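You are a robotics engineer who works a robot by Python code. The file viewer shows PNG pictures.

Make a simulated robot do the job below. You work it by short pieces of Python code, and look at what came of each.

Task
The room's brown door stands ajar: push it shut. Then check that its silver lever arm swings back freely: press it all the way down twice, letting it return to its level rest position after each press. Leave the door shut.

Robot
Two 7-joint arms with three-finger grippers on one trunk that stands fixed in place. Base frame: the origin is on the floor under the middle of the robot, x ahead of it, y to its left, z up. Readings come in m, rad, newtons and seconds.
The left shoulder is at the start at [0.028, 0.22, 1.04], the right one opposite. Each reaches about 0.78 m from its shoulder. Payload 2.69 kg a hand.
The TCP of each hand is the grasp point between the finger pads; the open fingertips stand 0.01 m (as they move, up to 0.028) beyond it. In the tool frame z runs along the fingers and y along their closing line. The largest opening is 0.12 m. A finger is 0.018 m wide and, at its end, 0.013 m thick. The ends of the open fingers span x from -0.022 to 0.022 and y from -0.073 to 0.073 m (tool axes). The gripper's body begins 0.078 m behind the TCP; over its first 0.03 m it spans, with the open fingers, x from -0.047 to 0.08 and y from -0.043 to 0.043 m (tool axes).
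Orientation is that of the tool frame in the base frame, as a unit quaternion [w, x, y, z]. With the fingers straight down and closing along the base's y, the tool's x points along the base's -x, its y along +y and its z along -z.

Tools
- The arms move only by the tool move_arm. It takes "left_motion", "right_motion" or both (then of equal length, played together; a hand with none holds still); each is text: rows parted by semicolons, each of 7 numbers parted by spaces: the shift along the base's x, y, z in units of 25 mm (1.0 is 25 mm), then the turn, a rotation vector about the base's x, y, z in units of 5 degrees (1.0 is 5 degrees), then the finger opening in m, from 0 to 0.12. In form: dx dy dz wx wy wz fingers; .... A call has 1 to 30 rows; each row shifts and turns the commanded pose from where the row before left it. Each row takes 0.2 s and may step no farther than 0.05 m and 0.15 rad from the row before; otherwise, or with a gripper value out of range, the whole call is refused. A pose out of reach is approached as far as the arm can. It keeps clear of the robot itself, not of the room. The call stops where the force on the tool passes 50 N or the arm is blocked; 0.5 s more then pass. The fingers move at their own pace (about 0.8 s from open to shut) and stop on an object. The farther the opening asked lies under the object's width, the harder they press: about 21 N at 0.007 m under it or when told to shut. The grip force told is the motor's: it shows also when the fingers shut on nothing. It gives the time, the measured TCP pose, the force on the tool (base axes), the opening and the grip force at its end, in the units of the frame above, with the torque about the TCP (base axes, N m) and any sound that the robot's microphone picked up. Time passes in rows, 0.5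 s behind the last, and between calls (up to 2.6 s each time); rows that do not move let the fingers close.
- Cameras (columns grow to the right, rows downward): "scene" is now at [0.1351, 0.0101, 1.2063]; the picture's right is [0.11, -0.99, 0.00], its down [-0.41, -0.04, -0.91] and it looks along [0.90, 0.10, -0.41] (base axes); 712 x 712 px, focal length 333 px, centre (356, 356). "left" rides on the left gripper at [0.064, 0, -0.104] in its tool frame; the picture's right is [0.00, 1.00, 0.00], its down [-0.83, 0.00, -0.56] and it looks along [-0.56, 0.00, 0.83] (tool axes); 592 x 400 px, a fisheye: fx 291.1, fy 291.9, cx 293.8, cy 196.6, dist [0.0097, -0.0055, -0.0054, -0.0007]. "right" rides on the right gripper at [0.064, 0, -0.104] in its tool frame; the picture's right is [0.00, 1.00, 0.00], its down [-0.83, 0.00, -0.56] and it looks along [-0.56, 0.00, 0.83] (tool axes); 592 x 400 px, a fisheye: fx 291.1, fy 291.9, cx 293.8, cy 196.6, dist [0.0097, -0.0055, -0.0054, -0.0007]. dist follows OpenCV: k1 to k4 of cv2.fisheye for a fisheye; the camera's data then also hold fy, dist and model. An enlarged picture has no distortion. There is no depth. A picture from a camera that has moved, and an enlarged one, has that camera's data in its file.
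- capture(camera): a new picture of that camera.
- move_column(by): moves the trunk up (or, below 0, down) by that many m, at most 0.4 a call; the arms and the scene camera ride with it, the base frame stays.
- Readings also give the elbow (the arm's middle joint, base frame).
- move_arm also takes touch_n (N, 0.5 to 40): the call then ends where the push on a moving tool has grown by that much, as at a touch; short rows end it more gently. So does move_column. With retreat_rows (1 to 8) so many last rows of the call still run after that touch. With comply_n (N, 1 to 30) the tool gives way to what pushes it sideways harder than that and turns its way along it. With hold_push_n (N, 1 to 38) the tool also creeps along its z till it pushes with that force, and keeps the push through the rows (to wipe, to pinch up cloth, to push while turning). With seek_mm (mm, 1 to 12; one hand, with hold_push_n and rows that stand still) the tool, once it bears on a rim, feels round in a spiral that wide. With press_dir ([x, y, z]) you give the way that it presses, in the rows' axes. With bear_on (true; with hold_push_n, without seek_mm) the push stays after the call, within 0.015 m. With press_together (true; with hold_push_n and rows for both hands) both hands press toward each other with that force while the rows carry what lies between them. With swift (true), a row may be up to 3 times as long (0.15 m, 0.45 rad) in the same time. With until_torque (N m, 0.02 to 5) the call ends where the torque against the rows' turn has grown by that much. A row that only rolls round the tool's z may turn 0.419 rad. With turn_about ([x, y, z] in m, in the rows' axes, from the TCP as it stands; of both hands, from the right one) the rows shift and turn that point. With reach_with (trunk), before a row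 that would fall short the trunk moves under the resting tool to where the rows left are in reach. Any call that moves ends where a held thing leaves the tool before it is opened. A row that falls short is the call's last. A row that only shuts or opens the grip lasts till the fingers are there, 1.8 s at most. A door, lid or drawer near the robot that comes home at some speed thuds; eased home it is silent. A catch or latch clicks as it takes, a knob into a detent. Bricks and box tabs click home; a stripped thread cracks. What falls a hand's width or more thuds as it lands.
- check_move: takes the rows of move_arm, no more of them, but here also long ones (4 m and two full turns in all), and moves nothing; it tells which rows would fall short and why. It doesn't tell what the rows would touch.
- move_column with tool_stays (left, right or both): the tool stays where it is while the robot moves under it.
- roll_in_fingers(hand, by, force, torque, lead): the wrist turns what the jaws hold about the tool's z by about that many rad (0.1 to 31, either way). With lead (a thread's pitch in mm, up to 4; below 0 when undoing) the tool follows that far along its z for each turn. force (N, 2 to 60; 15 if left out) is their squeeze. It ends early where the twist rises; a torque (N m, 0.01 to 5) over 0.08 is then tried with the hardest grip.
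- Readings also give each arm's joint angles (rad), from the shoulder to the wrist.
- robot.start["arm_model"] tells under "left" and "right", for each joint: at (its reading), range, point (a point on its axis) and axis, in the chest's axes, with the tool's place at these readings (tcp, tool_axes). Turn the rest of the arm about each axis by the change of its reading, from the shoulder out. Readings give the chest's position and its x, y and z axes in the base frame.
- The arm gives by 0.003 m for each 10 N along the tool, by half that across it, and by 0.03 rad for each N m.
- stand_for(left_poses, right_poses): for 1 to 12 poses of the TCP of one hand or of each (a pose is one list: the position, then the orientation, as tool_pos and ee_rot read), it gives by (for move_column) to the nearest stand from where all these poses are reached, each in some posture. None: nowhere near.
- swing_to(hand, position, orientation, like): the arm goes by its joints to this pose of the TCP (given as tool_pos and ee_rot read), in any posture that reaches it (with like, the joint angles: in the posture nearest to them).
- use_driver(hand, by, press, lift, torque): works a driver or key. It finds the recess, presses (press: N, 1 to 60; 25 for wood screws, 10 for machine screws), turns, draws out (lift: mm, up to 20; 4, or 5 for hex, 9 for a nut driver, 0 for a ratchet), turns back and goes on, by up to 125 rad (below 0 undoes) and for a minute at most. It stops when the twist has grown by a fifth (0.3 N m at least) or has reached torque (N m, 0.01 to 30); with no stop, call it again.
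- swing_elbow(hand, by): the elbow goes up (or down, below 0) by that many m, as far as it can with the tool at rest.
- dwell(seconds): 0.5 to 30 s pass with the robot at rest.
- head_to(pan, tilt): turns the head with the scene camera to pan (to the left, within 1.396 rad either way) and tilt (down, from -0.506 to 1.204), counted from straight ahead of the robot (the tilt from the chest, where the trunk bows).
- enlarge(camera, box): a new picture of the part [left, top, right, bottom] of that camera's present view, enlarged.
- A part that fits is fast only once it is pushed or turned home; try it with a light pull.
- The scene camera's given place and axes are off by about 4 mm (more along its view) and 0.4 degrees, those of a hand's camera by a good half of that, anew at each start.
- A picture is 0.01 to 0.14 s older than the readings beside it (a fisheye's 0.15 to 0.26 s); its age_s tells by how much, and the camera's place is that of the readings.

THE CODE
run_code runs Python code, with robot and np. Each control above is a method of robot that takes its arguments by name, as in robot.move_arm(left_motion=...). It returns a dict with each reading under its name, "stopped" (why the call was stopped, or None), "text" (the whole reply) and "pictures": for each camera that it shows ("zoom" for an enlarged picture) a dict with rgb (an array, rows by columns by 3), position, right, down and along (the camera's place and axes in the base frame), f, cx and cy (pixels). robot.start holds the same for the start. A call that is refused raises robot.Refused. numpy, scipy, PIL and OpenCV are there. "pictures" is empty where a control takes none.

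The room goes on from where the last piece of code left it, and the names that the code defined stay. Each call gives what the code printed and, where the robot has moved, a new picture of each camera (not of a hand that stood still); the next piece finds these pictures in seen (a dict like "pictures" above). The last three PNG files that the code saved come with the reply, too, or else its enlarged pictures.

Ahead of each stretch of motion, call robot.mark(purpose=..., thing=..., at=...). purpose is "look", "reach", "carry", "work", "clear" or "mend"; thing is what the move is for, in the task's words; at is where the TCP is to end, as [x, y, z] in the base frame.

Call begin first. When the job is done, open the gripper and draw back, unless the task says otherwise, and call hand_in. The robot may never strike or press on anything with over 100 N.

Request:
begin()

```text
The code runs in /workdir/runs/start0.
time: 0.0
left_tool_pos: [0.3536, 0.2022, 1.164]
left_ee_rot: [0.0, 0.001, 1.0, 0.0]
left_wrist_force: [0.0, 0.9, 0.0]
left_ft_torque: [-0.03, 0.02, 0.02]
left_width: 0.1199
left_grip_force: 0.1
left_joint angles: [2.96, 0.543, 1.087, 1.342, -0.723, -1.944, 0.73]
left_elbow: [0.1567, 0.3469, 1.2694]
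right_tool_pos: [0.2786, -0.0357, 1.1778]
right_ee_rot: [0.0, 0.0, 1.0, 0.0]
right_wrist_force: [0.7, 0.4, -0.1]
right_ft_torque: [-0.01, -0.03, -0.01]
right_width: 0.1203
right_grip_force: 0.0
right_joint angles: [2.96, 0.23, 1.356, 1.342, -0.536, -1.871, 1.159]
right_elbow: [0.1654, -0.2591, 1.2944]
trunk travel left (down, up): [-0.403, 0.035]
chest position: [0.0092, -0.001, 1.046]
chest axes: [[0.9583, -0.0002, -0.2859], [0.0002, 1.0, 0.0], [0.2859, -0.0001, 0.9583]]
head pan, tilt: [0.108, 0.428]
at 0 s; pictures: scene, right, left
```

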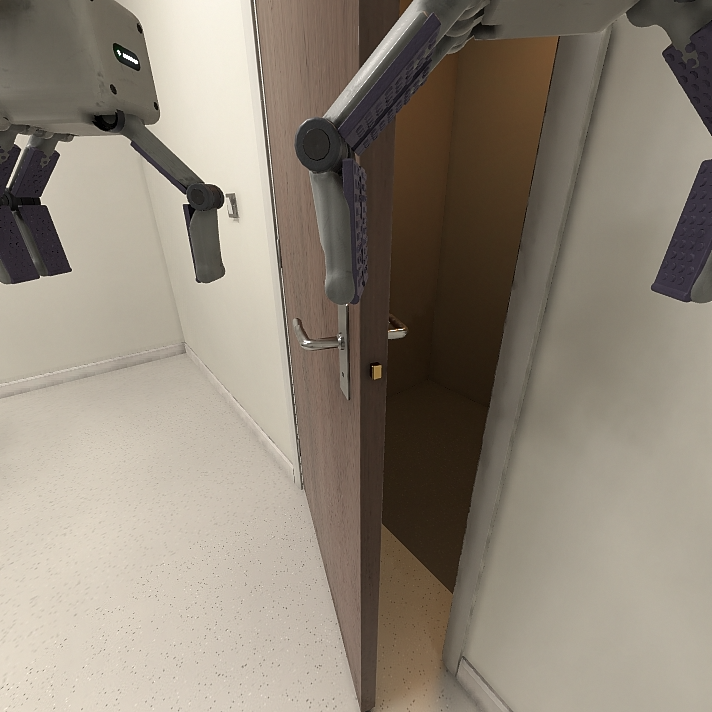

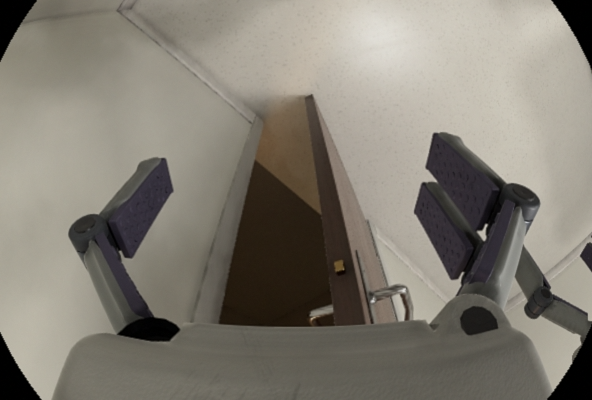

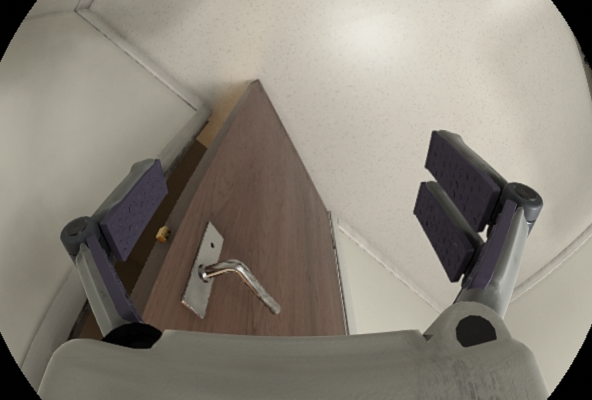

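```python
import json
from PIL import Image
s=robot.start
print(s.keys())
for k,p in s['pictures'].items():
    print(k,{a:(b if a!='rgb' else b.shape) for a,b in p.items()})
    Image.fromarray(p['rgb']).save(f'{k}0.png')
print(s['arm_model'])
z1=robot.enlarge(camera='scene',box=[270,270,430,430])
z2=robot.enlarge(camera='left',box=[140,190,300,330])
z3=robot.enlarge(camera='right',box=[290,230,430,340])
for i,z in enumerate([z1,z2,z3]):
    p=z['pictures']['zoom']
    print({a:(b if a!='rgb' else b.shape) for a,b in p.items()})
    Image.fromarray(p['rgb']).save(f'z{i}.png')
```

```text
dict_keys(['stopped', 'text', 'time', 'left_tool_pos', 'left_ee_rot', 'left_wrist_force', 'left_ft_torque', 'left_width', 'left_grip_force', 'left_joint angles', 'left_elbow', 'right_tool_pos', 'right_ee_rot', 'right_wrist_force', 'right_ft_torque', 'right_width', 'right_grip_force', 'right_joint angles', 'right_elbow', 'trunk travel left (down, up)', 'chest position', 'chest axes', 'head pan, tilt', 'pictures', 'arm_model'])
scene {'position': array([0.1351, 0.0101, 1.2063]), 'right': array([ 0.1077, -0.9942,  0.    ]), 'down': array([-0.4122, -0.0447, -0.91  ]), 'along': array([ 0.9047,  0.098 , -0.4146]), 'f': 332.8, 'cx': 356.0, 'cy': 356.0, 'age_s': 0.101, 'rgb': (712, 712, 3)}
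right {'position': array([ 0.2151, -0.0376,  1.2819]), 'right': array([-3.9e-03,  1.0e+00,  7.0e-04]), 'down': array([0.831 , 0.0029, 0.5561]), 'along': array([ 0.5561,  0.0027, -0.831 ]), 'f': 291.1, 'cx': 293.8, 'cy': 196.6, 'fy': 291.9, 'dist': array([ 0.0097, -0.0055, -0.0054, -0.0007]), 'model': 'fisheye', 'age_s': 0.159, 'rgb': (400, 592, 3)}
left {'position': array([0.2877, 0.2018, 1.2691]), 'right': array([4.5e-03, 1.0e+00, 9.0e-04]), 'down': array([ 0.8315, -0.0042,  0.5556]), 'along': array([ 0.5556, -0.0017, -0.8315]), 'f': 291.1, 'cx': 293.8, 'cy': 196.6, 'fy': 291.9, 'dist': array([ 0.0097, -0.0055, -0.0054, -0.0007]), 'model': 'fisheye', 'age_s': 0.231, 'rgb': (400, 592, 3)}
{'left': {'at': [2.96008, 0.54315, 1.08699, 1.34198, -0.72326, -1.94342, 0.72972], 'range': [[-1.15192, 2.96706], [-0.40143, 2.56563], [-2.56563, 2.56563], [0.03491, 2.51327], [-2.86234, 2.86234], [-2.00713, 2.00713], [-3.00197, 3.00197]], 'point': [[0.02, 0.1542, 0.0], [0.02, 0.2202, 0.0], [0.0335, 0.2654, 0.0736], [0.0803, 0.3493, 0.2556], [0.1294, 0.315, 0.3235], [0.2319, 0.2015, 0.4236], [0.2477, 0.2015, 0.3709]], 'axis': [[0.0, -1.0, 0.0], [-0.9836, 0.0, 0.1806], [-0.1546, -0.5168, -0.842], [0.8273, 0.3982, -0.3963], [-0.5611, 0.6208, -0.5475], [-0.6387, -0.7454, -0.1907], [-0.2861, 0.0, 0.9582]], 'slides': [False, False, False, False, False, False, False], 'tcp': [0.295, 0.2015, 0.2124], 'tool_axes': [[-0.9582, -0.0001, -0.2861], [-0.0001, 1.0, 0.0], [0.2861, 0.0, -0.9582]]}, 'right': {'at': [2.96008, 0.22986, 1.35682, 1.34198, -0.53512, -1.87117, 1.1582], 'range': [[-1.15192, 2.96706], [-0.40143, 2.56563], [-2.56563, 2.56563], [0.03491, 2.51327], [-2.86234, 2.86234], [-2.00713, 2.00713], [-3.00197, 3.00197]], 'point': [[0.02, -0.1542, 0.0], [0.02, -0.2202, 0.0], [0.0354, -0.2401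, 0.0837], [0.0783, -0.2596, 0.284], [0.1058, -0.1967, 0.3431], [0.1574, -0.0368, 0.4149], [0.1732, -0.0368, 0.3622]], 'axis': [[0.0, -1.0, 0.0], [0.9836, 0.0, -0.1806], [0.1758, -0.2278, 0.9577], [-0.9524, 0.2068, 0.224], [0.2825, 0.875, 0.3931], [0.8778, -0.4011, 0.262], [0.286, 0.0, -0.9582]], 'slides': [False, False, False, False, False, False, False], 'tcp': [0.2205, -0.0368, 0.2037], 'tool_axes': [[-0.9582, 0.0002, -0.286], [0.0002, 1.0, 0.0], [0.286, 0.0, -0.9582]]}}
{'position': array([0.1351, 0.0101, 1.2063]), 'right': array([ 0.1077, -0.9942,  0.    ]), 'down': array([-0.4122, -0.0447, -0.91  ]), 'along': array([ 0.9047,  0.098 , -0.4146]), 'f': 1481.1, 'cx': 382.7, 'cy': 382.7, 'age_s': 0.101, 'rgb': (712, 712, 3)}
{'position': array([0.2877, 0.2018, 1.2691]), 'right': array([4.5e-03, 1.0e+00, 9.0e-04]), 'down': array([ 0.8315, -0.0042,  0.5556]), 'along': array([ 0.5556, -0.0017, -0.8315]), 'f': 903.2, 'cx': 571.2, 'cy': 59.9, 'age_s': 0.231, 'rgb': (592, 592, 3)}
{'position': array([ 0.2151, -0.0376,  1.2819]), 'right': array([-3.9e-03,  1.0e+00,  7.0e-04]), 'down': array([0.831 , 0.0029, 0.5561]), 'along': array([ 0.5561,  0.0027, -0.831 ]), 'f': 1042.5, 'cx': 14.7, 'cy': -67.0, 'age_s': 0.159, 'rgb': (592, 592, 3)}
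at 0 s; pictures: z0.png, z1.png, z2.png
```

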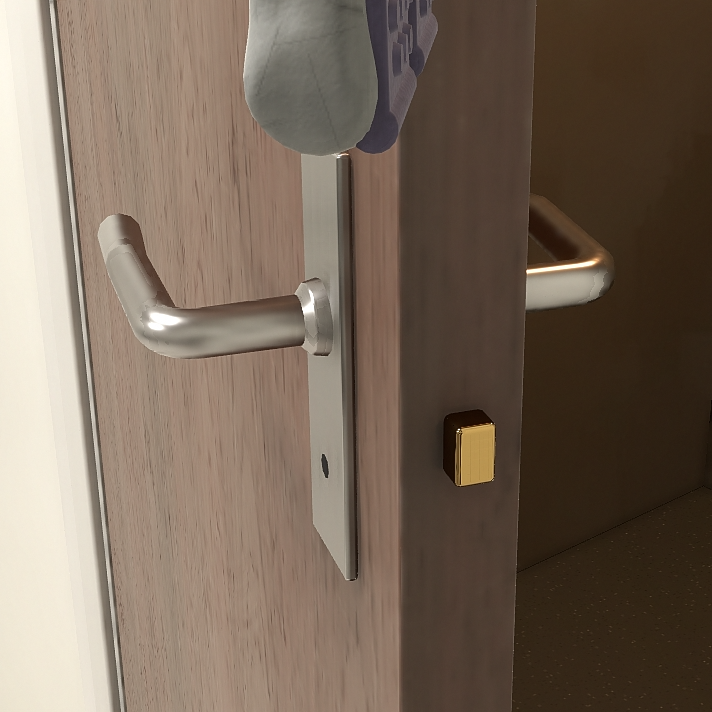

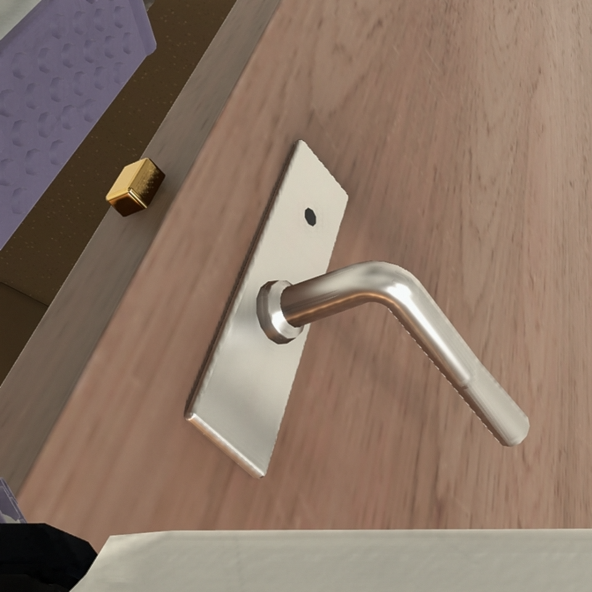

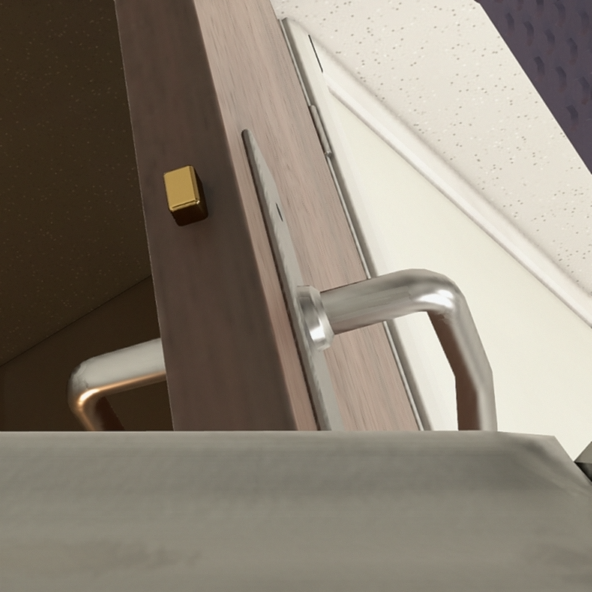

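```python
import cv2
np.set_printoptions(precision=4,suppress=True)
def ray(p,u,v):
    if p.get('model')=='fisheye':
        K=np.array([[p['f'],0,p['cx']],[0,p['fy'],p['cy']],[0,0,1]])
        x,y=cv2.fisheye.undistortPoints(np.array([[[u,v]]],float),K,np.array(p['dist']))[0,0]
    else:
        x=(u-p['cx'])/p['f'];y=(v-p['cy'])/p.get('fy',p['f'])
    d=np.array(p['along'])+x*np.array(p['right'])+y*np.array(p['down'])
    return np.array(p['position']),d/np.linalg.norm(d)
def tri(*rs):
    A=np.zeros((3,3));b=np.zeros(3)
    for o,d in rs:
        M=np.eye(3)-np.outer(d,d);A+=M;b+=M@o
    x=np.linalg.solve(A,b)
    return x,[float(round(np.linalg.norm(np.cross(x-o,d)),4)) for o,d in rs]
def onz(r,z=0):
    o,d=r;return o+d*(z-o[2])/d[2]
def proj(p,X):
    d=np.array(X)-p['position'];x,y,z=d@p['right'],d@p['down'],d@p['along']
    if p.get('model')=='fisheye':
        r=np.hypot(x,y);th=np.arctan2(r,z);k=p['dist'];td=th*(1+k[0]*th**2+k[1]*th**4+k[2]*th**6+k[3]*th**8)
        return np.array([p['cx']+p['f']*td*x/r,p['cy']+p['fy']*td*y/r])
    return np.array([p['cx']+p['f']*x/z,p['cy']+p['f']*y/z])
S0,L0,R0=[s['pictures'][k] for k in('scene','left','right')]
ZS,ZL,ZR=[z['pictures']['zoom'] for z in (z1,z2,z3)]
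print('keyhole',tri(ray(ZS,325,465),ray(ZL,310,217),ray(ZR,279,212)))
print('latch face',tri(ray(ZS,477,455),ray(ZL,124,180),ray(ZR,180,188)))
print('plate bottom near',tri(ray(ZS,349,579),ray(ZL,302,140),ray(ZR,247,129)))
print('plate top near',tri(ray(ZS,339,155),ray(ZL,190,415)))
print('plate bottom far',tri(ray(ZS,313,523),ray(ZL,349,196)))
print('lever tip',tri(ray(ZS,118,226),ray(ZL,516,433)))
print('lever bend',tri(ray(ZS,160,330),ray(ZL,392,281),ray(ZR,440,295)))
print('lever root',tri(ray(ZS,303,320),ray(ZL,290,306),ray(ZR,325,313)))
print('floor door corner front',onz(ray(S0,362,711)),onz(ray(L0,258,80)),onz(ray(R0,312,95)))
print('floor door corner back',onz(ray(S0,374,708)),onz(ray(L0,250,81)),onz(ray(R0,305,96)))
print('floor hinge',onz(ray(S0,304,489)),onz(ray(L0,328,212)))
print('jamb',onz(ray(S0,443,660)),onz(ray(S0,456,677)),onz(ray(S0,480,711)))
print('wall',onz(ray(S0,186,353)),onz(ray(S0,294,482)),onz(ray(S0,383,523)),onz(ray(S0,453,595)))
zs=[robot.enlarge(camera='scene',box=b)['pictures']['zoom'] for b in ([250,400,370,520],[340,552,500,712],[420,250,620,450])]
for i,p in enumerate(zs): Image.fromarray(p['rgb']).save(f'z{i}.png')
```

```text
keyhole (array([0.5741, 0.0802, 0.9697]), [0.0044, 0.0027, 0.0021])
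latch face (array([0.5196, 0.0265, 1.0054]), [0.0035, 0.0019, 0.0019])
plate bottom near (array([0.5578, 0.0705, 0.935 ]), [0.0047, 0.0031, 0.0021])
plate top near (array([0.5577, 0.0704, 1.0837]), [0.0026, 0.0026])
plate bottom far (array([0.595 , 0.0878, 0.9352]), [0.0038, 0.0038])
lever tip (array([0.6627, 0.1724, 1.022 ]), [0.0043, 0.0043])
lever bend (array([0.5566, 0.1288, 1.0249]), [0.0035, 0.0027, 0.001])
lever root (array([0.5704, 0.086 , 1.0242]), [0.0043, 0.0025, 0.0021])
floor door corner front [0.5417 0.0383 0.    ] [0.5287 0.0467 0.    ] [0.5307 0.0454 0.    ]
floor door corner back [0.5508 0.0074 0.    ] [0.5318 0.0114 0.    ] [0.5358 0.0143 0.    ]
floor hinge [1.2559 0.3751 0.    ] [1.2376 0.3857 0.    ]
jamb [ 0.6738 -0.1862  0.    ] [ 0.6387 -0.2175  0.    ] [ 0.575  -0.2687  0.    ]
wall [2.6682 1.8096 0.    ] [1.2928 0.4333 0.    ] [1.1134 0.0031 0.    ] [ 0.858  -0.2427  0.    ]
at 0 s; pictures: z0.png, z1.png, z2.png
```

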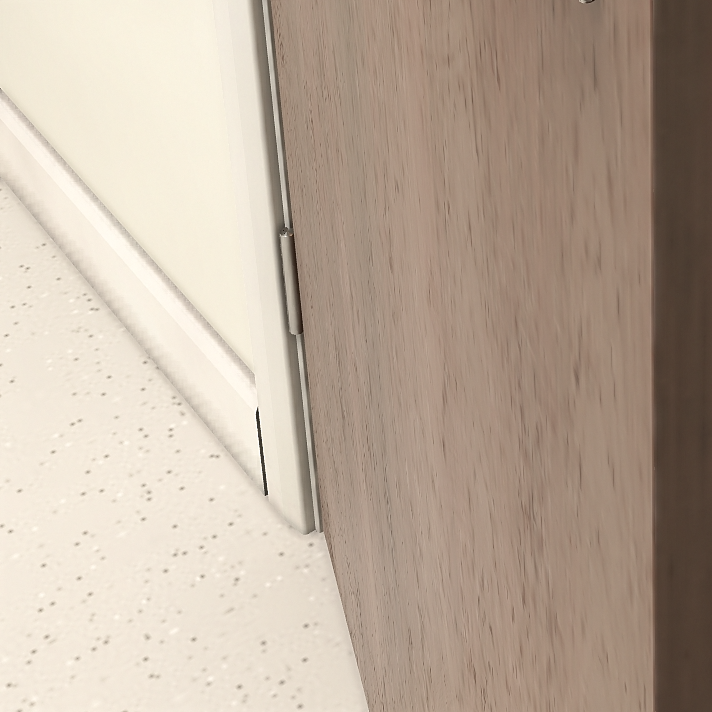

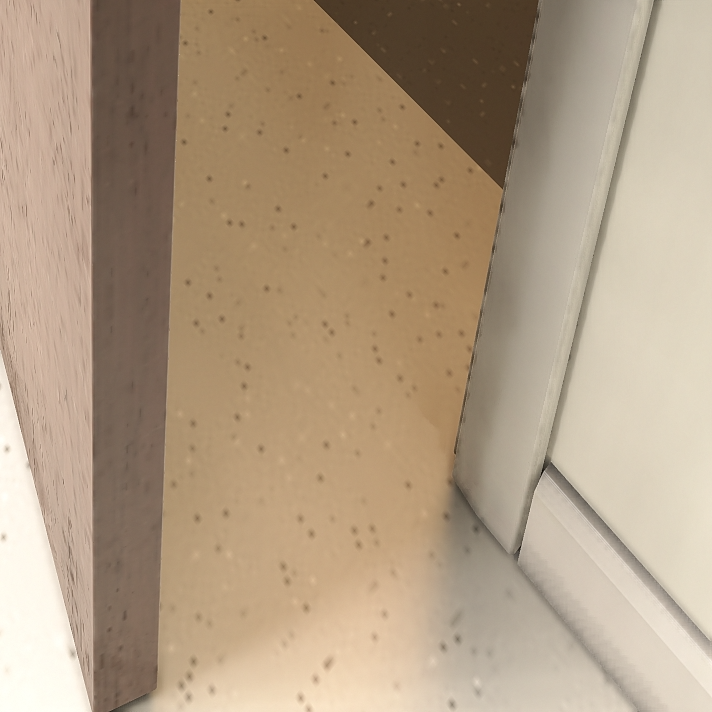

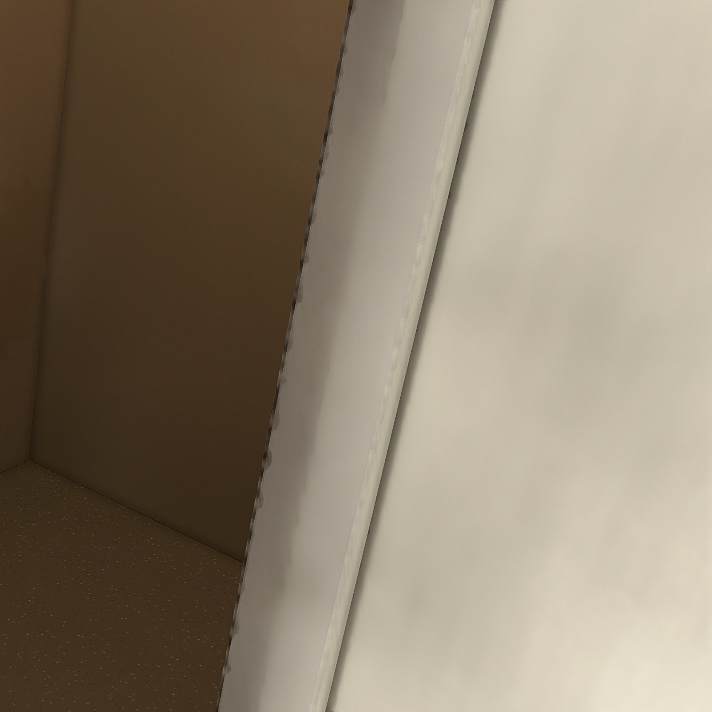

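```python
print('hinge-side floor',onz(ray(zs[0],320,533)),onz(ray(zs[0],307,534)),onz(ray(zs[0],267,496)))
print('jamb floor',onz(ray(zs[1],455,480)),onz(ray(zs[1],512,555)),onz(ray(zs[1],519,566)),onz(ray(zs[1],637,711)))
zl=[robot.enlarge(camera='left',box=b)['pictures']['zoom'] for b in ([290,190,390,290],[170,50,290,170])]
zr=robot.enlarge(camera='right',box=[225,70,345,190])['pictures']['zoom']
for i,p in enumerate(zl+[zr]): Image.fromarray(p['rgb']).save(f'z{i}.png')
from scipy.spatial.transform import Rotation as Rot
def Rtool(head,pitch,roll=0):
    # z heading (deg), pitch down (deg); roll 0: tool x down (camera under the hand)
    h,p=np.radians([head,pitch])
    z=np.array([np.cos(h)*np.cos(p),np.sin(h)*np.cos(p),-np.sin(p)])
    y=np.array([-np.sin(h),np.cos(h),0]);x=np.cross(y,z)
    return Rot.from_matrix(np.c_[x,y,z])*Rot.from_rotvec([0,0,np.radians(roll)])
def q(R):
    a=R.as_quat();return [a[3],a[0],a[1],a[2]]
def Rq(a): return Rot.from_quat([a[1],a[2],a[3],a[0]])
for P in ([0.72,-0.05,1.05],[0.73,-0.05,0.98],[0.75,-0.06,1.09],[0.77,-0.07,1.09],[0.80,-0.07,1.0],[0.72,-0.1,1.1],[0.69,-0.14,1.13]):
    for hd in (-20,-30,-40):
        r=robot.stand_for(left_poses=[list(P)+q(Rtool(hd,0))])
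        print(P,hd,r.get('text',r) if isinstance(r,dict) else r)
```

```text
hinge-side floor [1.2511 0.3741 0.    ] [1.249 0.384 0.   ] [1.2837 0.4257 0.    ]
jamb floor [ 0.6739 -0.184   0.    ] [ 0.6391 -0.215   0.    ] [ 0.6341 -0.2185  0.    ] [ 0.5744 -0.2765  0.    ]
[0.72, -0.05, 1.05] -20 by: -0.1
[0.72, -0.05, 1.05] -30 by: -0.1
[0.72, -0.05, 1.05] -40 by: -0.1
[0.73, -0.05, 0.98] -20 by: -0.1
[0.73, -0.05, 0.98] -30 by: -0.1
[0.73, -0.05, 0.98] -40 by: -0.1
[0.75, -0.06, 1.09] -20 by: None
[0.75, -0.06, 1.09] -30 by: None
[0.75, -0.06, 1.09] -40 by: None
[0.77, -0.07, 1.09] -20 by: None
[0.77, -0.07, 1.09] -30 by: None
[0.77, -0.07, 1.09] -40 by: None
[0.8, -0.07, 1.0] -20 by: None
[0.8, -0.07, 1.0] -30 by: None
[0.8, -0.07, 1.0] -40 by: None
[0.72, -0.1, 1.1] -20 by: None
[0.72, -0.1, 1.1] -30 by: None
[0.72, -0.1, 1.1] -40 by: None
[0.69, -0.14, 1.13] -20 by: None
[0.69, -0.14, 1.13] -30 by: None
[0.69, -0.14, 1.13] -40 by: None
at 0 s; pictures: scene, z0.png, z1.png, z2.png
```

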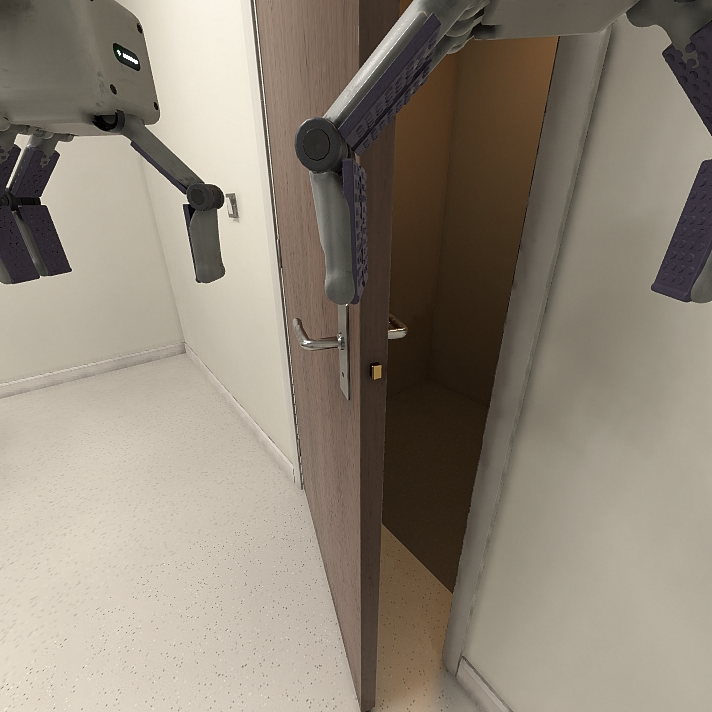

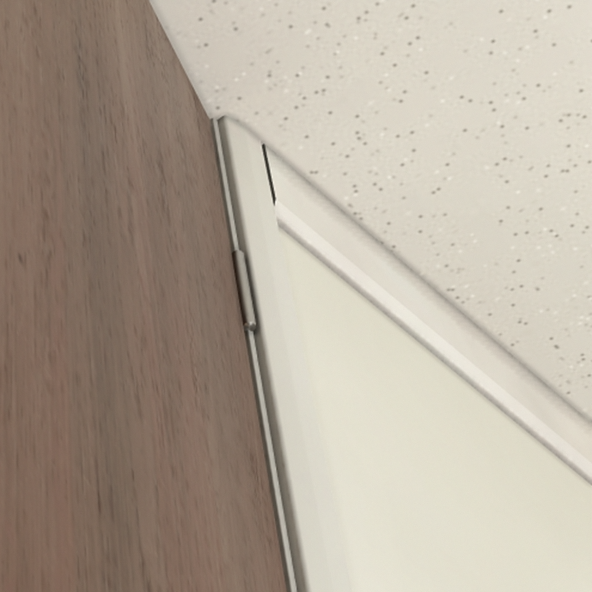

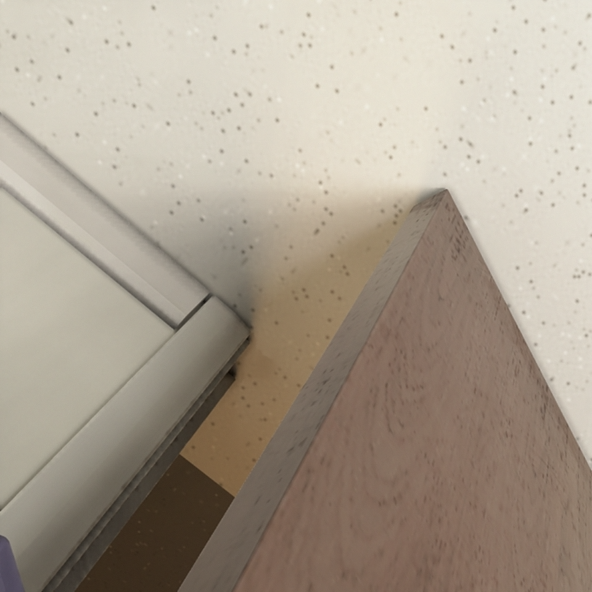

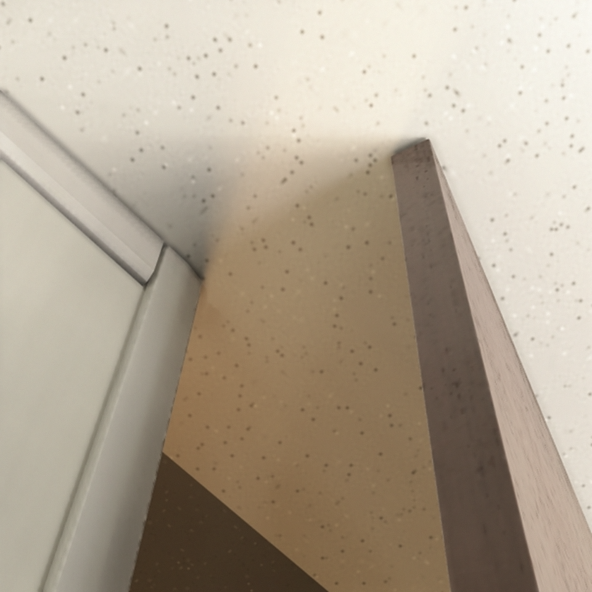

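```python
print('hinge floor L',onz(ray(zl[0],215,118)),onz(ray(zl[0],228,116)),onz(ray(zl[0],263,144)))
print('hinge barrel',tri(ray(zl[0],251,327),ray(zs[0],286,232),ray(ZR,329,153)))
print('jamb L',onz(ray(zl[1],250,331)),onz(ray(zl[1],212,295)),onz(ray(zl[1],0,113)),'stop',onz(ray(zl[1],235,375)))
print('jamb R',onz(ray(zr,203,278)),onz(ray(zr,165,243)),onz(ray(zr,2,90)))
print('door corner',tri(ray(zl[1],447,188),ray(zr,429,139),ray(zs[1],93,715)))
print('door corner z=.008',onz(ray(zl[1],447,188),.008),onz(ray(zr,429,139),.008))
for hand,sh in(('left',np.array([0.028,0.22])),('right',np.array([0.028,-0.22]))):
  for P in ([0.68,-0.08,1.05],[0.70,-0.07,1.05],[0.72,-0.05,1.05],[0.74,-0.03,1.05],[0.74,-0.03,0.97],[0.66,-0.14,1.05],[0.67,-0.14,1.1],[0.69,-0.12,1.1],[0.71,-0.1,1.06],[0.72,-0.09,0.95],[0.70,-0.11,0.88],[0.75,-0.06,0.88]):
    d=np.array(P[:2])-sh;hd=np.degrees(np.arctan2(d[1],d[0]))
    out=[]
    for pit in (0,-10,15):
        r=robot.stand_for(**{hand+'_poses':[list(P)+q(Rtool(hd,pit))]})
        out.append(r['text'])
    print(hand,P,round(hd),round(np.linalg.norm(d),3),out)
```

```text
hinge floor L [1.231  0.3892 0.    ] [1.2286 0.4018 0.    ] [1.2634 0.4389 0.    ]
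hinge barrel (array([1.2222, 0.3803, 0.305 ]), [0.0077, 0.0113, 0.0051])
jamb L [ 0.6622 -0.1699  0.    ] [ 0.6247 -0.2032  0.    ] [ 0.4523 -0.3754  0.    ] stop [ 0.7095 -0.1941  0.    ]
jamb R [ 0.6614 -0.1718  0.    ] [ 0.6263 -0.2072  0.    ] [ 0.4846 -0.3474 -0.    ]
door corner (array([0.5223, 0.0462, 0.0258]), [0.0082, 0.0017, 0.0093])
door corner z=.008 [0.5202 0.0505 0.008 ] [0.5248 0.0473 0.008 ]
left [0.68, -0.08, 1.05] -25 0.718 ['by: -0.1', 'by: -0.1', 'by: 0.0']
left [0.7, -0.07, 1.05] -23 0.732 ['by: -0.1', 'by: -0.1', 'by: 0.0']
left [0.72, -0.05, 1.05] -21 0.743 ['by: -0.1', 'by: -0.1', 'by: 0.0']
left [0.74, -0.03, 1.05] -19 0.755 ['by: -0.1', 'by: -0.1', 'by: None']
left [0.74, -0.03, 0.97] -19 0.755 ['by: -0.1', 'by: -0.2', 'by: -0.1']
left [0.66, -0.14, 1.05] -30 0.727 ['by: -0.1', 'by: -0.1', 'by: 0.0']
left [0.67, -0.14, 1.1] -29 0.736 ['by: 0.0', 'by: -0.1', 'by: None']
left [0.69, -0.12, 1.1] -27 0.744 ['by: 0.0', 'by: -0.1', 'by: None']
left [0.71, -0.1, 1.06] -25 0.753 ['by: -0.1', 'by: -0.1', 'by: None']
left [0.72, -0.09, 0.95] -24 0.758 ['by: -0.1', 'by: -0.2', 'by: -0.1']
left [0.7, -0.11, 0.88] -26 0.749 ['by: -0.2', 'by: -0.2', 'by: -0.1']
left [0.75, -0.06, 0.88] -21 0.774 ['by: -0.2', 'by: -0.3', 'by: -0.2']
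right [0.68, -0.08, 1.05] 12 0.667 ['by: 0.0', 'by: 0.0', 'by: 0.0']
right [0.7, -0.07, 1.05] 13 0.689 ['by: -0.1', 'by: -0.1', 'by: 0.0']
right [0.72, -0.05, 1.05] 14 0.713 ['by: -0.1', 'by: -0.1', 'by: 0.0']
right [0.74, -0.03, 1.05] 15 0.737 ['by: -0.1', 'by: -0.1', 'by: 0.0']
right [0.74, -0.03, 0.97] 15 0.737 ['by: -0.1', 'by: -0.2', 'by: -0.1']
right [0.66, -0.14, 1.05] 7 0.637 ['by: 0.0', 'by: 0.0', 'by: 0.0']
right [0.67, -0.14, 1.1] 7 0.647 ['by: 0.0', 'by: 0.0', 'by: 0.0']
right [0.69, -0.12, 1.1] 9 0.67 ['by: 0.0', 'by: 0.0', 'by: 0.0']
right [0.71, -0.1, 1.06] 10 0.692 ['by: -0.1', 'by: -0.1', 'by: 0.0']
right [0.72, -0.09, 0.95] 11 0.704 ['by: -0.1', 'by: -0.2', 'by: -0.1']
right [0.7, -0.11, 0.88] 9 0.681 ['by: -0.1', 'by: -0.1', 'by: -0.1']
right [0.75, -0.06, 0.88] 12 0.74 ['by: -0.2', 'by: -0.3', 'by: -0.2']
at 0 s; pictures: scene
```

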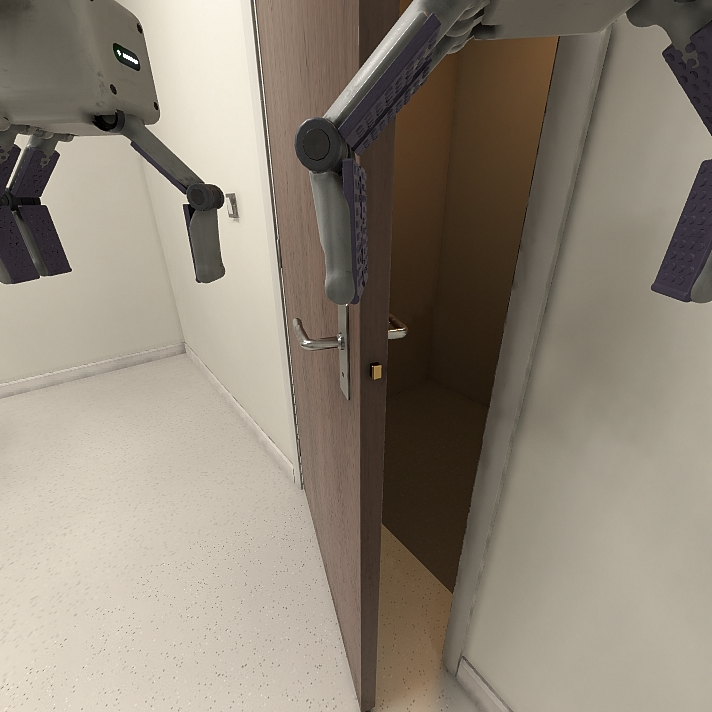

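```python
from scipy.optimize import least_squares
from scipy.spatial.transform import Slerp
AM=s['arm_model']
def fk(hand,qq,st=s):
    m=AM[hand];R=np.eye(3);t=np.zeros(3);pts=[]
    for a,p,ax,v in zip(m['at'],m['point'],m['axis'],qq):
        p=np.array(p);ax=np.array(ax)/np.linalg.norm(ax)
        pts.append(R@p+t)
        Ri=Rot.from_rotvec(ax*(v-a)).as_matrix()
        t=t+R@(p-Ri@p);R=R@Ri
    C=np.array(st['chest axes']).T;c=np.array(st['chest position'])
    return C@(R@np.array(m['tcp'])+t)+c, C@R@np.array(m['tool_axes']).T, np.array([C@p+c for p in pts])
print(fk('left',AM['left']['at']))
P=np.array(AM['left']['point']);print(np.linalg.norm(P[3]-P[1]),np.linalg.norm(P[5]-P[3]),np.linalg.norm(AM['left']['tcp']-P[5]))
for e in (0.035,0.2,0.3,0.4,0.5,0.7):
    qq=list(AM['left']['at']);qq[3]=e;pp=fk('left',qq)[2];print(e,np.linalg.norm(pp[5]-pp[1]))
def rows(p0,R0,poses):
    out=[];p=np.array(p0,float);R=R0
    for pp,RR,w in poses:
        d=(np.array(pp)-p)/0.025;rv=np.degrees((RR*R.inv()).as_rotvec())/5
        out.append(' '.join(f'{v:.4f}' for v in [*d,*rv,w]));p=np.array(pp,float);R=RR
    return '; '.join(out)
def lin(p0,R0,p1,R1,n,w):
    sl=Slerp([0,1],Rot.concatenate([R0,R1]))
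    return [(np.array(p0)+(np.array(p1)-np.array(p0))*t,sl(t),w) for t in np.linspace(0,1,n+1)[1:]]
pL=np.array(s['left_tool_pos']);RL=Rq(s['left_ee_rot'])
for pit,z in((0,1.08),(10,1.06),(15,1.05),(20,1.05),(0,1.12)):
    Ra=Rtool(-40,pit+15);Rb=Rtool(-28,pit)
    ps=lin(pL,RL,[0.53,0.13,z+.03],Ra,14,0)+lin([0.53,0.13,z+.03],Ra,[0.675,-0.135,z],Rb,10,0)
    print(pit,z,robot.check_move(left_motion=rows(pL,RL,ps))['text'])
```

```text
(array([0.3527, 0.2004, 1.1652]), array([[-1.    ,  0.0001,  0.0002],
       [ 0.0001,  1.    ,  0.    ],
       [-0.0002,  0.    , -1.    ]]), array([[0.0284, 0.1532, 1.0403],
       [0.0284, 0.2192, 1.0403],
       [0.0624, 0.2644, 1.107 ],
       [0.1593, 0.3483, 1.268 ],
       [0.2258, 0.3139, 1.319 ],
       [0.3526, 0.2004, 1.3856],
       [0.3527, 0.2004, 1.3306]]))
0.2926333200440442 0.2702802249518081 0.22042470369720357
0.035 0.5609704326911357
0.2 0.5629212482781863
0.3 0.5622426996439283
0.4 0.5601610786253322
0.5 0.5566815924587818
0.7 0.5455673920571027
0 1.08 left hand would fall short: row 23, 24 (row 23: joint 5 at its end (1 is at the shoulder); short by 0.015 m and 0.017 rad; another posture of the arm reaches the last pose; with reach_with the robot looks for a place from which the rows are in reach)
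10 1.06 every row is in reach
15 1.05 every row is in reach
20 1.05 every row is in reach
0 1.12 every row is in reach
at 0 s; pictures: scene
```

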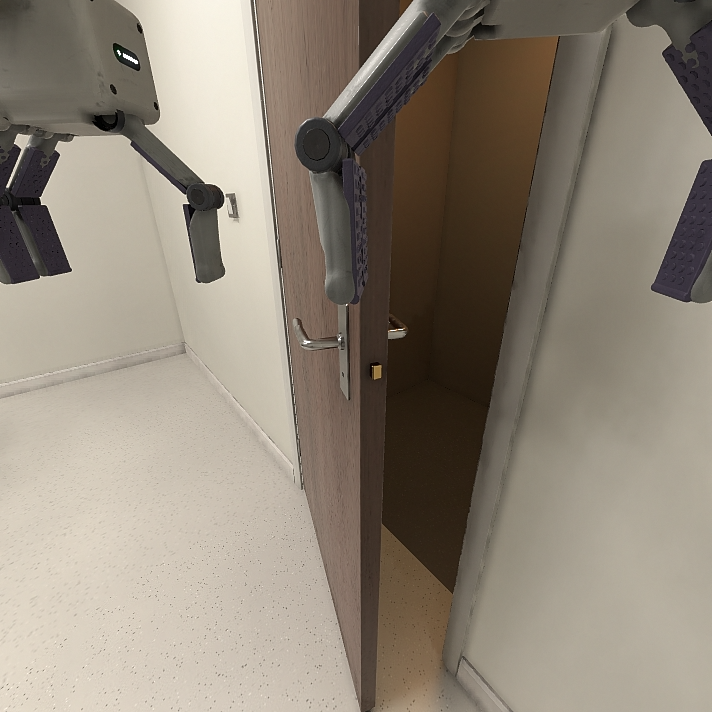

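```python
H=np.array([1.231,0.387,0])
def door(a,r,n,z):
    a=np.radians(a);return H+r*np.array([-np.cos(a),-np.sin(a),0])+n*np.array([-np.sin(a),np.cos(a),0])+[0,0,z]
def ik(hand,P,R,q0,st=s,w=0.003):
    rg=np.array(AM[hand]['range'])
    def f(qq):
        p,M,_=fk(hand,qq,st);return np.r_[(p-P),0.2*Rot.from_matrix(M@R.as_matrix().T).as_rotvec(),w*(qq-q0)]
    r=least_squares(f,np.clip(q0,rg[:,0]+1e-3,rg[:,1]-1e-3),bounds=(rg[:,0],rg[:,1]));return r.x,np.linalg.norm(r.fun[:6])
rp,zp=0.735,1.122
def pushpose(a,n=0.029):
    t=(a-25.5)/19.5
    return door(a,rp,n,zp),Rtool(-48+16*t,5),0
def presspose(th,rl=0.08,up=0,hd=-28,pit=8):
    t=np.radians(th)
    return door(45,0.724-rl*np.cos(t),0.057,1.024+0.032-rl*np.sin(t)+up),Rtool(hd,pit),0
pre=pushpose(25.5,0.07)
ps=lin(pL,RL,pre[0],pre[1],14,0)+[pushpose(a) for a in np.linspace(25.5,46,7)]+[presspose(0,up=.02)]+[presspose(t) for t in (0,15,30,45,55)]
r=robot.check_move(left_motion=rows(pL,RL,ps));print({k:v for k,v in r.items() if k!='pictures'})
qq=np.array(AM['left']['at'])
for P,R,_ in ps:
    qq,e=ik('left',P,R,qq);print(P,qq.round(2),round(e,4),fk('left',qq)[2][3].round(2))
print('elbow down')
qq=np.array([0.9,0.4,0.3,1.6,0,-0.9,0])
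for P,R,_ in ps[13:]:
    qq,e=ik('left',P,R,qq);print(P,qq.round(2),round(e,4),fk('left',qq)[2][3].round(2))
```

```text
{'stopped': None, 'text': 'every row is in reach', 'every row is in reach': ''}
[0.3667 0.1973 1.161 ] [ 2.96  0.59  1.11  1.4  -0.77 -1.84  0.7 ] 0.0 [0.16 0.36 1.26]
[0.3799 0.1924 1.158 ] [ 2.96  0.64  1.13  1.47 -0.82 -1.73  0.67] 0.0 [0.15 0.37 1.26]
[0.393  0.1875 1.155 ] [ 2.96  0.69  1.15  1.53 -0.87 -1.62  0.64] 0.0 [0.15 0.38 1.25]
[0.4061 0.1826 1.152 ] [ 2.95  0.74  1.16  1.6  -0.92 -1.51  0.62] 0.0 [0.15 0.4  1.24]
[0.4193 0.1778 1.149 ] [ 2.93  0.8   1.17  1.67 -0.97 -1.39  0.59] 0.0 [0.14 0.41 1.23]
[0.4324 0.1729 1.146 ] [ 2.91  0.85  1.18  1.73 -1.03 -1.27  0.56] 0.0 [0.14 0.42 1.22]
[0.4455 0.168  1.143 ] [ 2.88  0.9   1.19  1.79 -1.09 -1.15  0.53] 0.0 [0.14 0.43 1.21]
[0.4587 0.1631 1.14  ] [ 2.84  0.95  1.19  1.84 -1.15 -1.02  0.5 ] 0.0 [0.14 0.44 1.19]
[0.4718 0.1582 1.137 ] [ 2.79  1.    1.19  1.88 -1.21 -0.88  0.45] 0.0 [0.14 0.45 1.18]
[0.4849 0.1533 1.134 ] [ 2.74  1.03  1.19  1.91 -1.26 -0.74  0.4 ] 0.0 [0.15 0.46 1.17]
[0.4981 0.1484 1.131 ] [ 2.67  1.06  1.19  1.92 -1.29 -0.59  0.32] 0.0 [0.15 0.46 1.15]
[0.5112 0.1435 1.128 ] [ 2.58  1.07  1.21  1.92 -1.3  -0.44  0.21] 0.0 [0.16 0.46 1.14]
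[0.5243 0.1386 1.125 ] [ 2.45  1.08  1.28  1.89 -1.24 -0.32  0.03] 0.0001 [0.17 0.46 1.12]
[0.5375 0.1338 1.122 ] [ 2.22  1.08  1.46  1.84 -1.1  -0.25 -0.25] 0.0001 [0.18 0.46 1.09]
[0.5551 0.0967 1.122 ] [ 2.32  0.94  1.31  1.79 -1.17 -0.14 -0.12] 0.0001 [0.21 0.44 1.12]
[0.5736 0.057  1.122 ] [ 2.08  0.81  1.62  1.74 -1.94 -0.31  0.54] 0.0004 [0.24 0.41 1.09]
[0.5945 0.0184 1.122 ] [ 2.    0.66  1.72  1.66 -2.2  -0.42  0.74] 0.0001 [0.27 0.38 1.08]
[ 0.6175 -0.0189  1.122 ] [ 1.96  0.5   1.76  1.53 -2.34 -0.49  0.82] 0.0 [0.3  0.33 1.07]
[ 0.6428 -0.0547  1.122 ] [ 1.96  0.33  1.77  1.36 -2.42 -0.52  0.86] 0.0 [0.31 0.29 1.07]
[ 0.6702 -0.089   1.122 ] [ 1.97  0.15  1.77  1.11 -2.45 -0.5   0.86] 0.0 [0.32 0.23 1.08]
[ 0.6996 -0.1216  1.122 ] [ 2.   -0.09  1.74  0.73 -2.37 -0.41  0.75] 0.0001 [0.31 0.17 1.09]
[ 0.7353 -0.0281  1.076 ] [ 1.94  0.11  1.69  0.8  -2.22 -0.35  0.62] 0.0001 [0.32 0.22 1.07]
[ 0.7353 -0.0281  1.056 ] [ 1.9   0.12  1.71  0.82 -2.32 -0.34  0.68] 0.0 [0.32 0.23 1.05]
[ 0.7334 -0.03    1.0353] [ 1.84  0.12  1.75  0.85 -2.44 -0.34  0.74] 0.0 [0.32 0.23 1.04]
[ 0.7277 -0.0357  1.016 ] [ 1.77  0.13  1.8   0.9  -2.57 -0.36  0.8 ] 0.0 [0.32 0.23 1.02]
[ 0.7187 -0.0446  0.9994] [ 1.71  0.13  1.85  0.96 -2.7  -0.4   0.86] 0.0 [0.32 0.23 1.  ]
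[ 0.7112 -0.0522  0.9905] [ 1.67  0.12  1.88  1.   -2.78 -0.43  0.89] 0.0 [0.32 0.23 0.99]
elbow down
[0.5375 0.1338 1.122 ] [2.39 1.06 1.24 1.84 2.37 0.17 2.62] 0.0002 [0.18 0.46 1.12]
[0.5551 0.0967 1.122 ] [2.42 0.92 1.17 1.79 2.38 0.08 2.66] 0.0 [0.2  0.43 1.14]
[0.5736 0.057  1.122 ] [ 2.54  0.72  0.97  1.75  2.5  -0.1   2.69] 0.0001 [0.22 0.39 1.18]
[0.5945 0.0184 1.122 ] [ 2.58  0.52  0.88  1.66  2.63 -0.21  2.71] 0.0 [0.24 0.35 1.2 ]
[ 0.6175 -0.0189  1.122 ] [ 2.58  0.33  0.82  1.53  2.75 -0.27  2.73] 0.0 [0.25 0.29 1.21]
[ 0.6428 -0.0547  1.122 ] [ 2.56  0.15  0.77  1.35  2.86 -0.28  2.75] 0.0 [0.26 0.24 1.21]
[ 0.6702 -0.089   1.122 ] [ 2.53 -0.08  0.64  1.11  2.86 -0.24  2.96] 0.0001 [0.27 0.18 1.2 ]
[ 0.6996 -0.1216  1.122 ] [ 2.37 -0.24  0.6   0.71  2.86 -0.07  3.  ] 0.005 [0.28 0.13 1.16]
[ 0.7353 -0.0281  1.076 ] [ 2.3  -0.04  0.67  0.8   2.75 -0.08  2.94] 0.0 [0.3  0.19 1.14]
[ 0.7353 -0.0281  1.056 ] [ 2.27 -0.04  0.67  0.82  2.74 -0.13  2.93] 0.0 [0.3  0.19 1.14]
[ 0.7334 -0.03    1.0353] [ 2.25 -0.04  0.65  0.85  2.75 -0.18  2.93] 0.0 [0.31 0.19 1.13]
[ 0.7277 -0.0357  1.016 ] [ 2.24 -0.05  0.61  0.9   2.78 -0.25  2.92] 0.0 [0.31 0.19 1.13]
[ 0.7187 -0.0446  0.9994] [ 2.24 -0.08  0.58  0.96  2.84 -0.32  2.9 ] 0.0 [0.31 0.18 1.13]
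[ 0.7112 -0.0522  0.9905] [ 2.26 -0.12  0.5   1.    2.86 -0.38  2.97] 0.0001 [0.3  0.17 1.13]
at 0 s; pictures: scene
```

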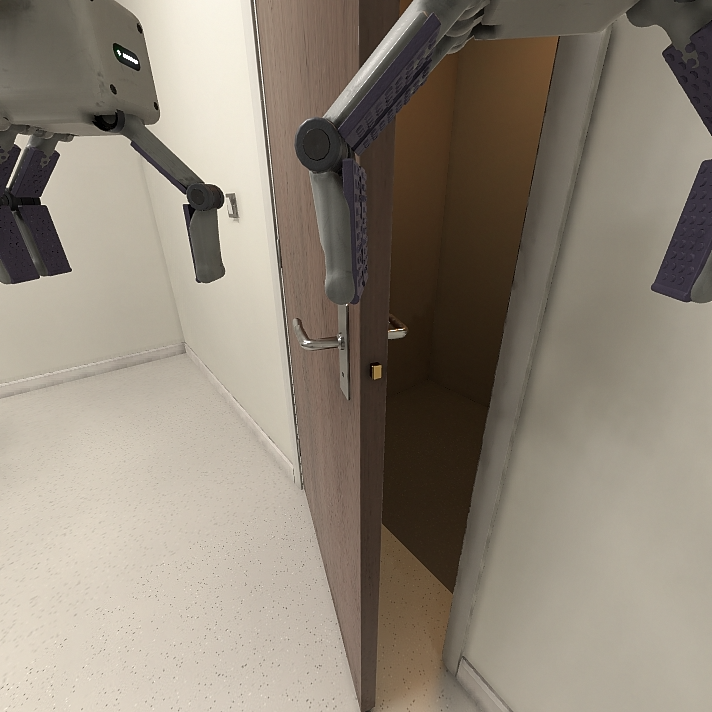

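```python
def pushpose(a,n=0.031):
    t=(a-25.5)/19.5
    return door(a,rp,n,zp),Rtool(-47+16*t,20-14*t),0
def ease(p0,R0,p1,R1,n,w):
    sl=Slerp([0,1],Rot.concatenate([R0,R1]))
    ts=np.linspace(0,1,n+1)[1:];ts=0.35*ts+0.65*(3*ts**2-2*ts**3)
    return [(np.array(p0)+(np.array(p1)-np.array(p0))*t,sl(min(t,1)),w) for t in ts]
pre=pushpose(25.5,0.06)
ap=ease(pL,RL,pre[0],pre[1],15,0)
ps=ap+[pushpose(a) for a in np.linspace(25.5,46,7)]+[presspose(0,up=.02)]+[presspose(t) for t in (0,15,30,45,55)]
c=robot.check_move(left_motion=rows(pL,RL,ps))['text'];print(c)
if c.startswith('every'):
    robot.mark(purpose='reach',thing='brown door',at=pre[0].tolist())
    r=robot.move_arm(left_motion=rows(pL,RL,ap));print(r['text'])
```

```text
every row is in reach
time: 3.5
left_tool_pos: [0.541, 0.1242, 1.123]
left_ee_rot: [0.528, 0.323, 0.752, -0.229]
left_wrist_force: [0.3, 0.4, -0.3]
left_ft_torque: [0.03, -0.02, -0.03]
left_width: 0.0002
left_grip_force: 17.2
left_joint angles: [2.281, 0.96, 1.546, 1.731, -1.264, -0.62, -0.009]
left_elbow: [0.2017, 0.4412, 1.1195]
right_tool_pos: [0.2786, -0.0357, 1.1779]
right_ee_rot: [0.0, 0.0, 1.0, 0.0]
right_wrist_force: [-0.3, 0.5, 0.0]
right_ft_torque: [0.01, 0.01, 0.02]
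right_width: 0.1203
right_grip_force: 0.1
right_joint angles: [2.96, 0.23, 1.356, 1.342, -0.536, -1.871, 1.159]
right_elbow: [0.1654, -0.2591, 1.2944]
left joints allow a turn about the tool's z of: [2.967, -4.189]
trunk travel left (down, up): [-0.403, 0.035]
chest position: [0.0093, -0.001, 1.0459]
chest axes: [[0.9582, 0.0, -0.2859], [0.0, 1.0, 0.0], [0.2859, 0.0, 0.9582]]
head pan, tilt: [0.108, 0.428]
at 4 s; pictures: scene, left
```

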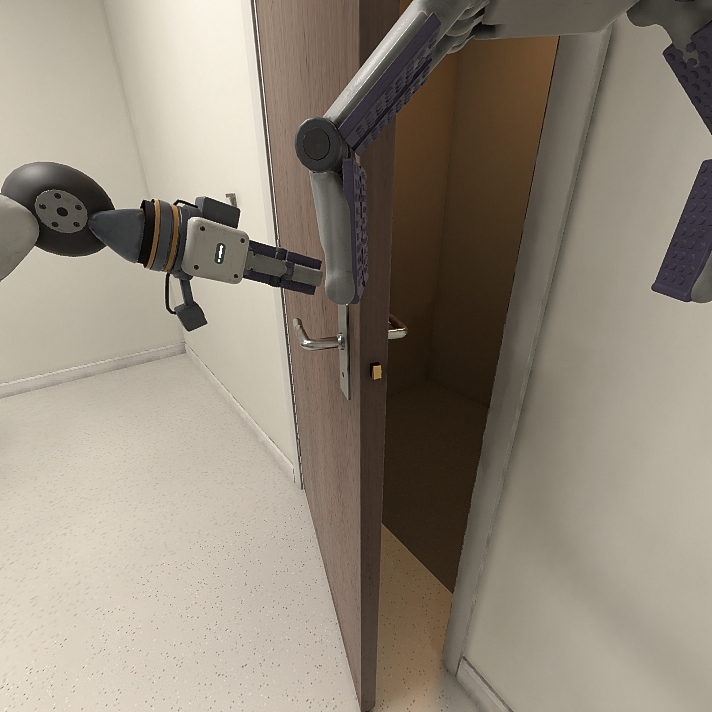

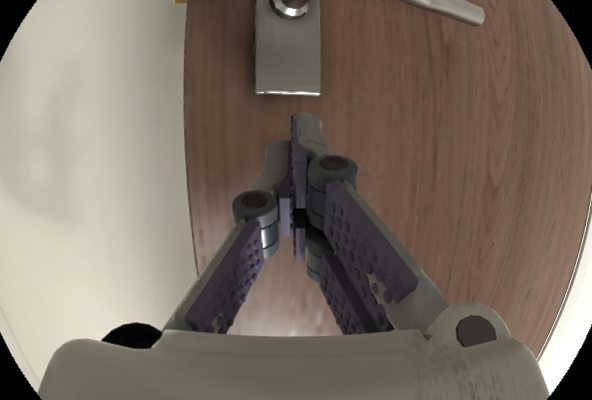

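```python
S1,L1=seen['scene'],seen['left']
Pt=np.array(r['left_tool_pos']);Rt=Rq(r['left_ee_rot'])
def intool(rr):
    o,d=rr;o=Rt.inv().apply(o-Pt);d=Rt.inv().apply(d);return o-d*o[1]/d[1]
print('tips',intool(ray(S1,322,261)),intool(ray(S1,314,294)),'cam',intool(ray(S1,189,332)),intool(ray(S1,208,322)))
print('plate top near',tri(ray(ZL,190,415),ray(L1,256,93)),'far',tri(ray(ZL,263,476),ray(L1,320,94)),'tip',tri(ray(ZL,516,433),ray(L1,481,16)))
cur=pre
ps=[pushpose(25.5,n) for n in (0.051,0.042,0.036,0.031)]
angs=25.5+np.cumsum([.4,.5,.7,.9]+[1.0]*11+[.9,.7,.6,.4,.3])
ps+=[pushpose(a) for a in angs];print(angs[-1],len(ps))
robot.mark(purpose='work',thing='brown door',at=pushpose(45)[0].tolist())
r=robot.move_arm(left_motion=rows(cur[0],cur[1],ps));print(r['text']);cur=ps[-1];print(cur[0])
```

```text
tips [-0.0278  0.      0.0252] [0.015  0.     0.0254] cam [ 0.0842  0.     -0.1144] [ 0.0706  0.     -0.0973]
plate top near (array([0.561 , 0.0703, 1.0795]), [0.0008, 0.0008]) far (array([0.5973, 0.0882, 1.0793]), [0.0005, 0.0005]) tip (array([0.6682, 0.1752, 1.0147]), [0.0008, 0.0008])
41.9 24
time: 8.8
left_tool_pos: [0.6611, -0.0828, 1.1229]
left_ee_rot: [0.628, 0.218, 0.723, -0.188]
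left_wrist_force: [-0.7, 0.3, -0.2]
left_ft_torque: [0.0, 0.02, 0.01]
left_width: 0.0002
left_grip_force: 17.1
left_joint angles: [2.152, 0.18, 1.492, 1.157, -2.339, -0.459, 1.049]
left_elbow: [0.3095, 0.2422, 1.1235]
right_tool_pos: [0.2786, -0.0357, 1.1778]
right_ee_rot: [0.0, 0.0, 1.0, 0.0]
right_wrist_force: [0.2, -0.2, 0.3]
right_ft_torque: [0.04, 0.02, -0.03]
right_width: 0.1203
right_grip_force: 0.2
right_joint angles: [2.962, 0.23, 1.356, 1.342, -0.534, -1.873, 1.159]
right_elbow: [0.1637, -0.2609, 1.2925]
left joints allow a turn about the tool's z of: [5.236, -2.793]
trunk travel left (down, up): [-0.403, 0.035]
chest position: [0.0094, -0.001, 1.0457]
chest axes: [[0.958, 0.0, -0.2869], [0.0, 1.0, 0.0], [0.2869, 0.0, 0.958]]
head pan, tilt: [0.108, 0.428]
[ 0.6632 -0.0808  1.122 ]
at 9 s; pictures: scene, left
```

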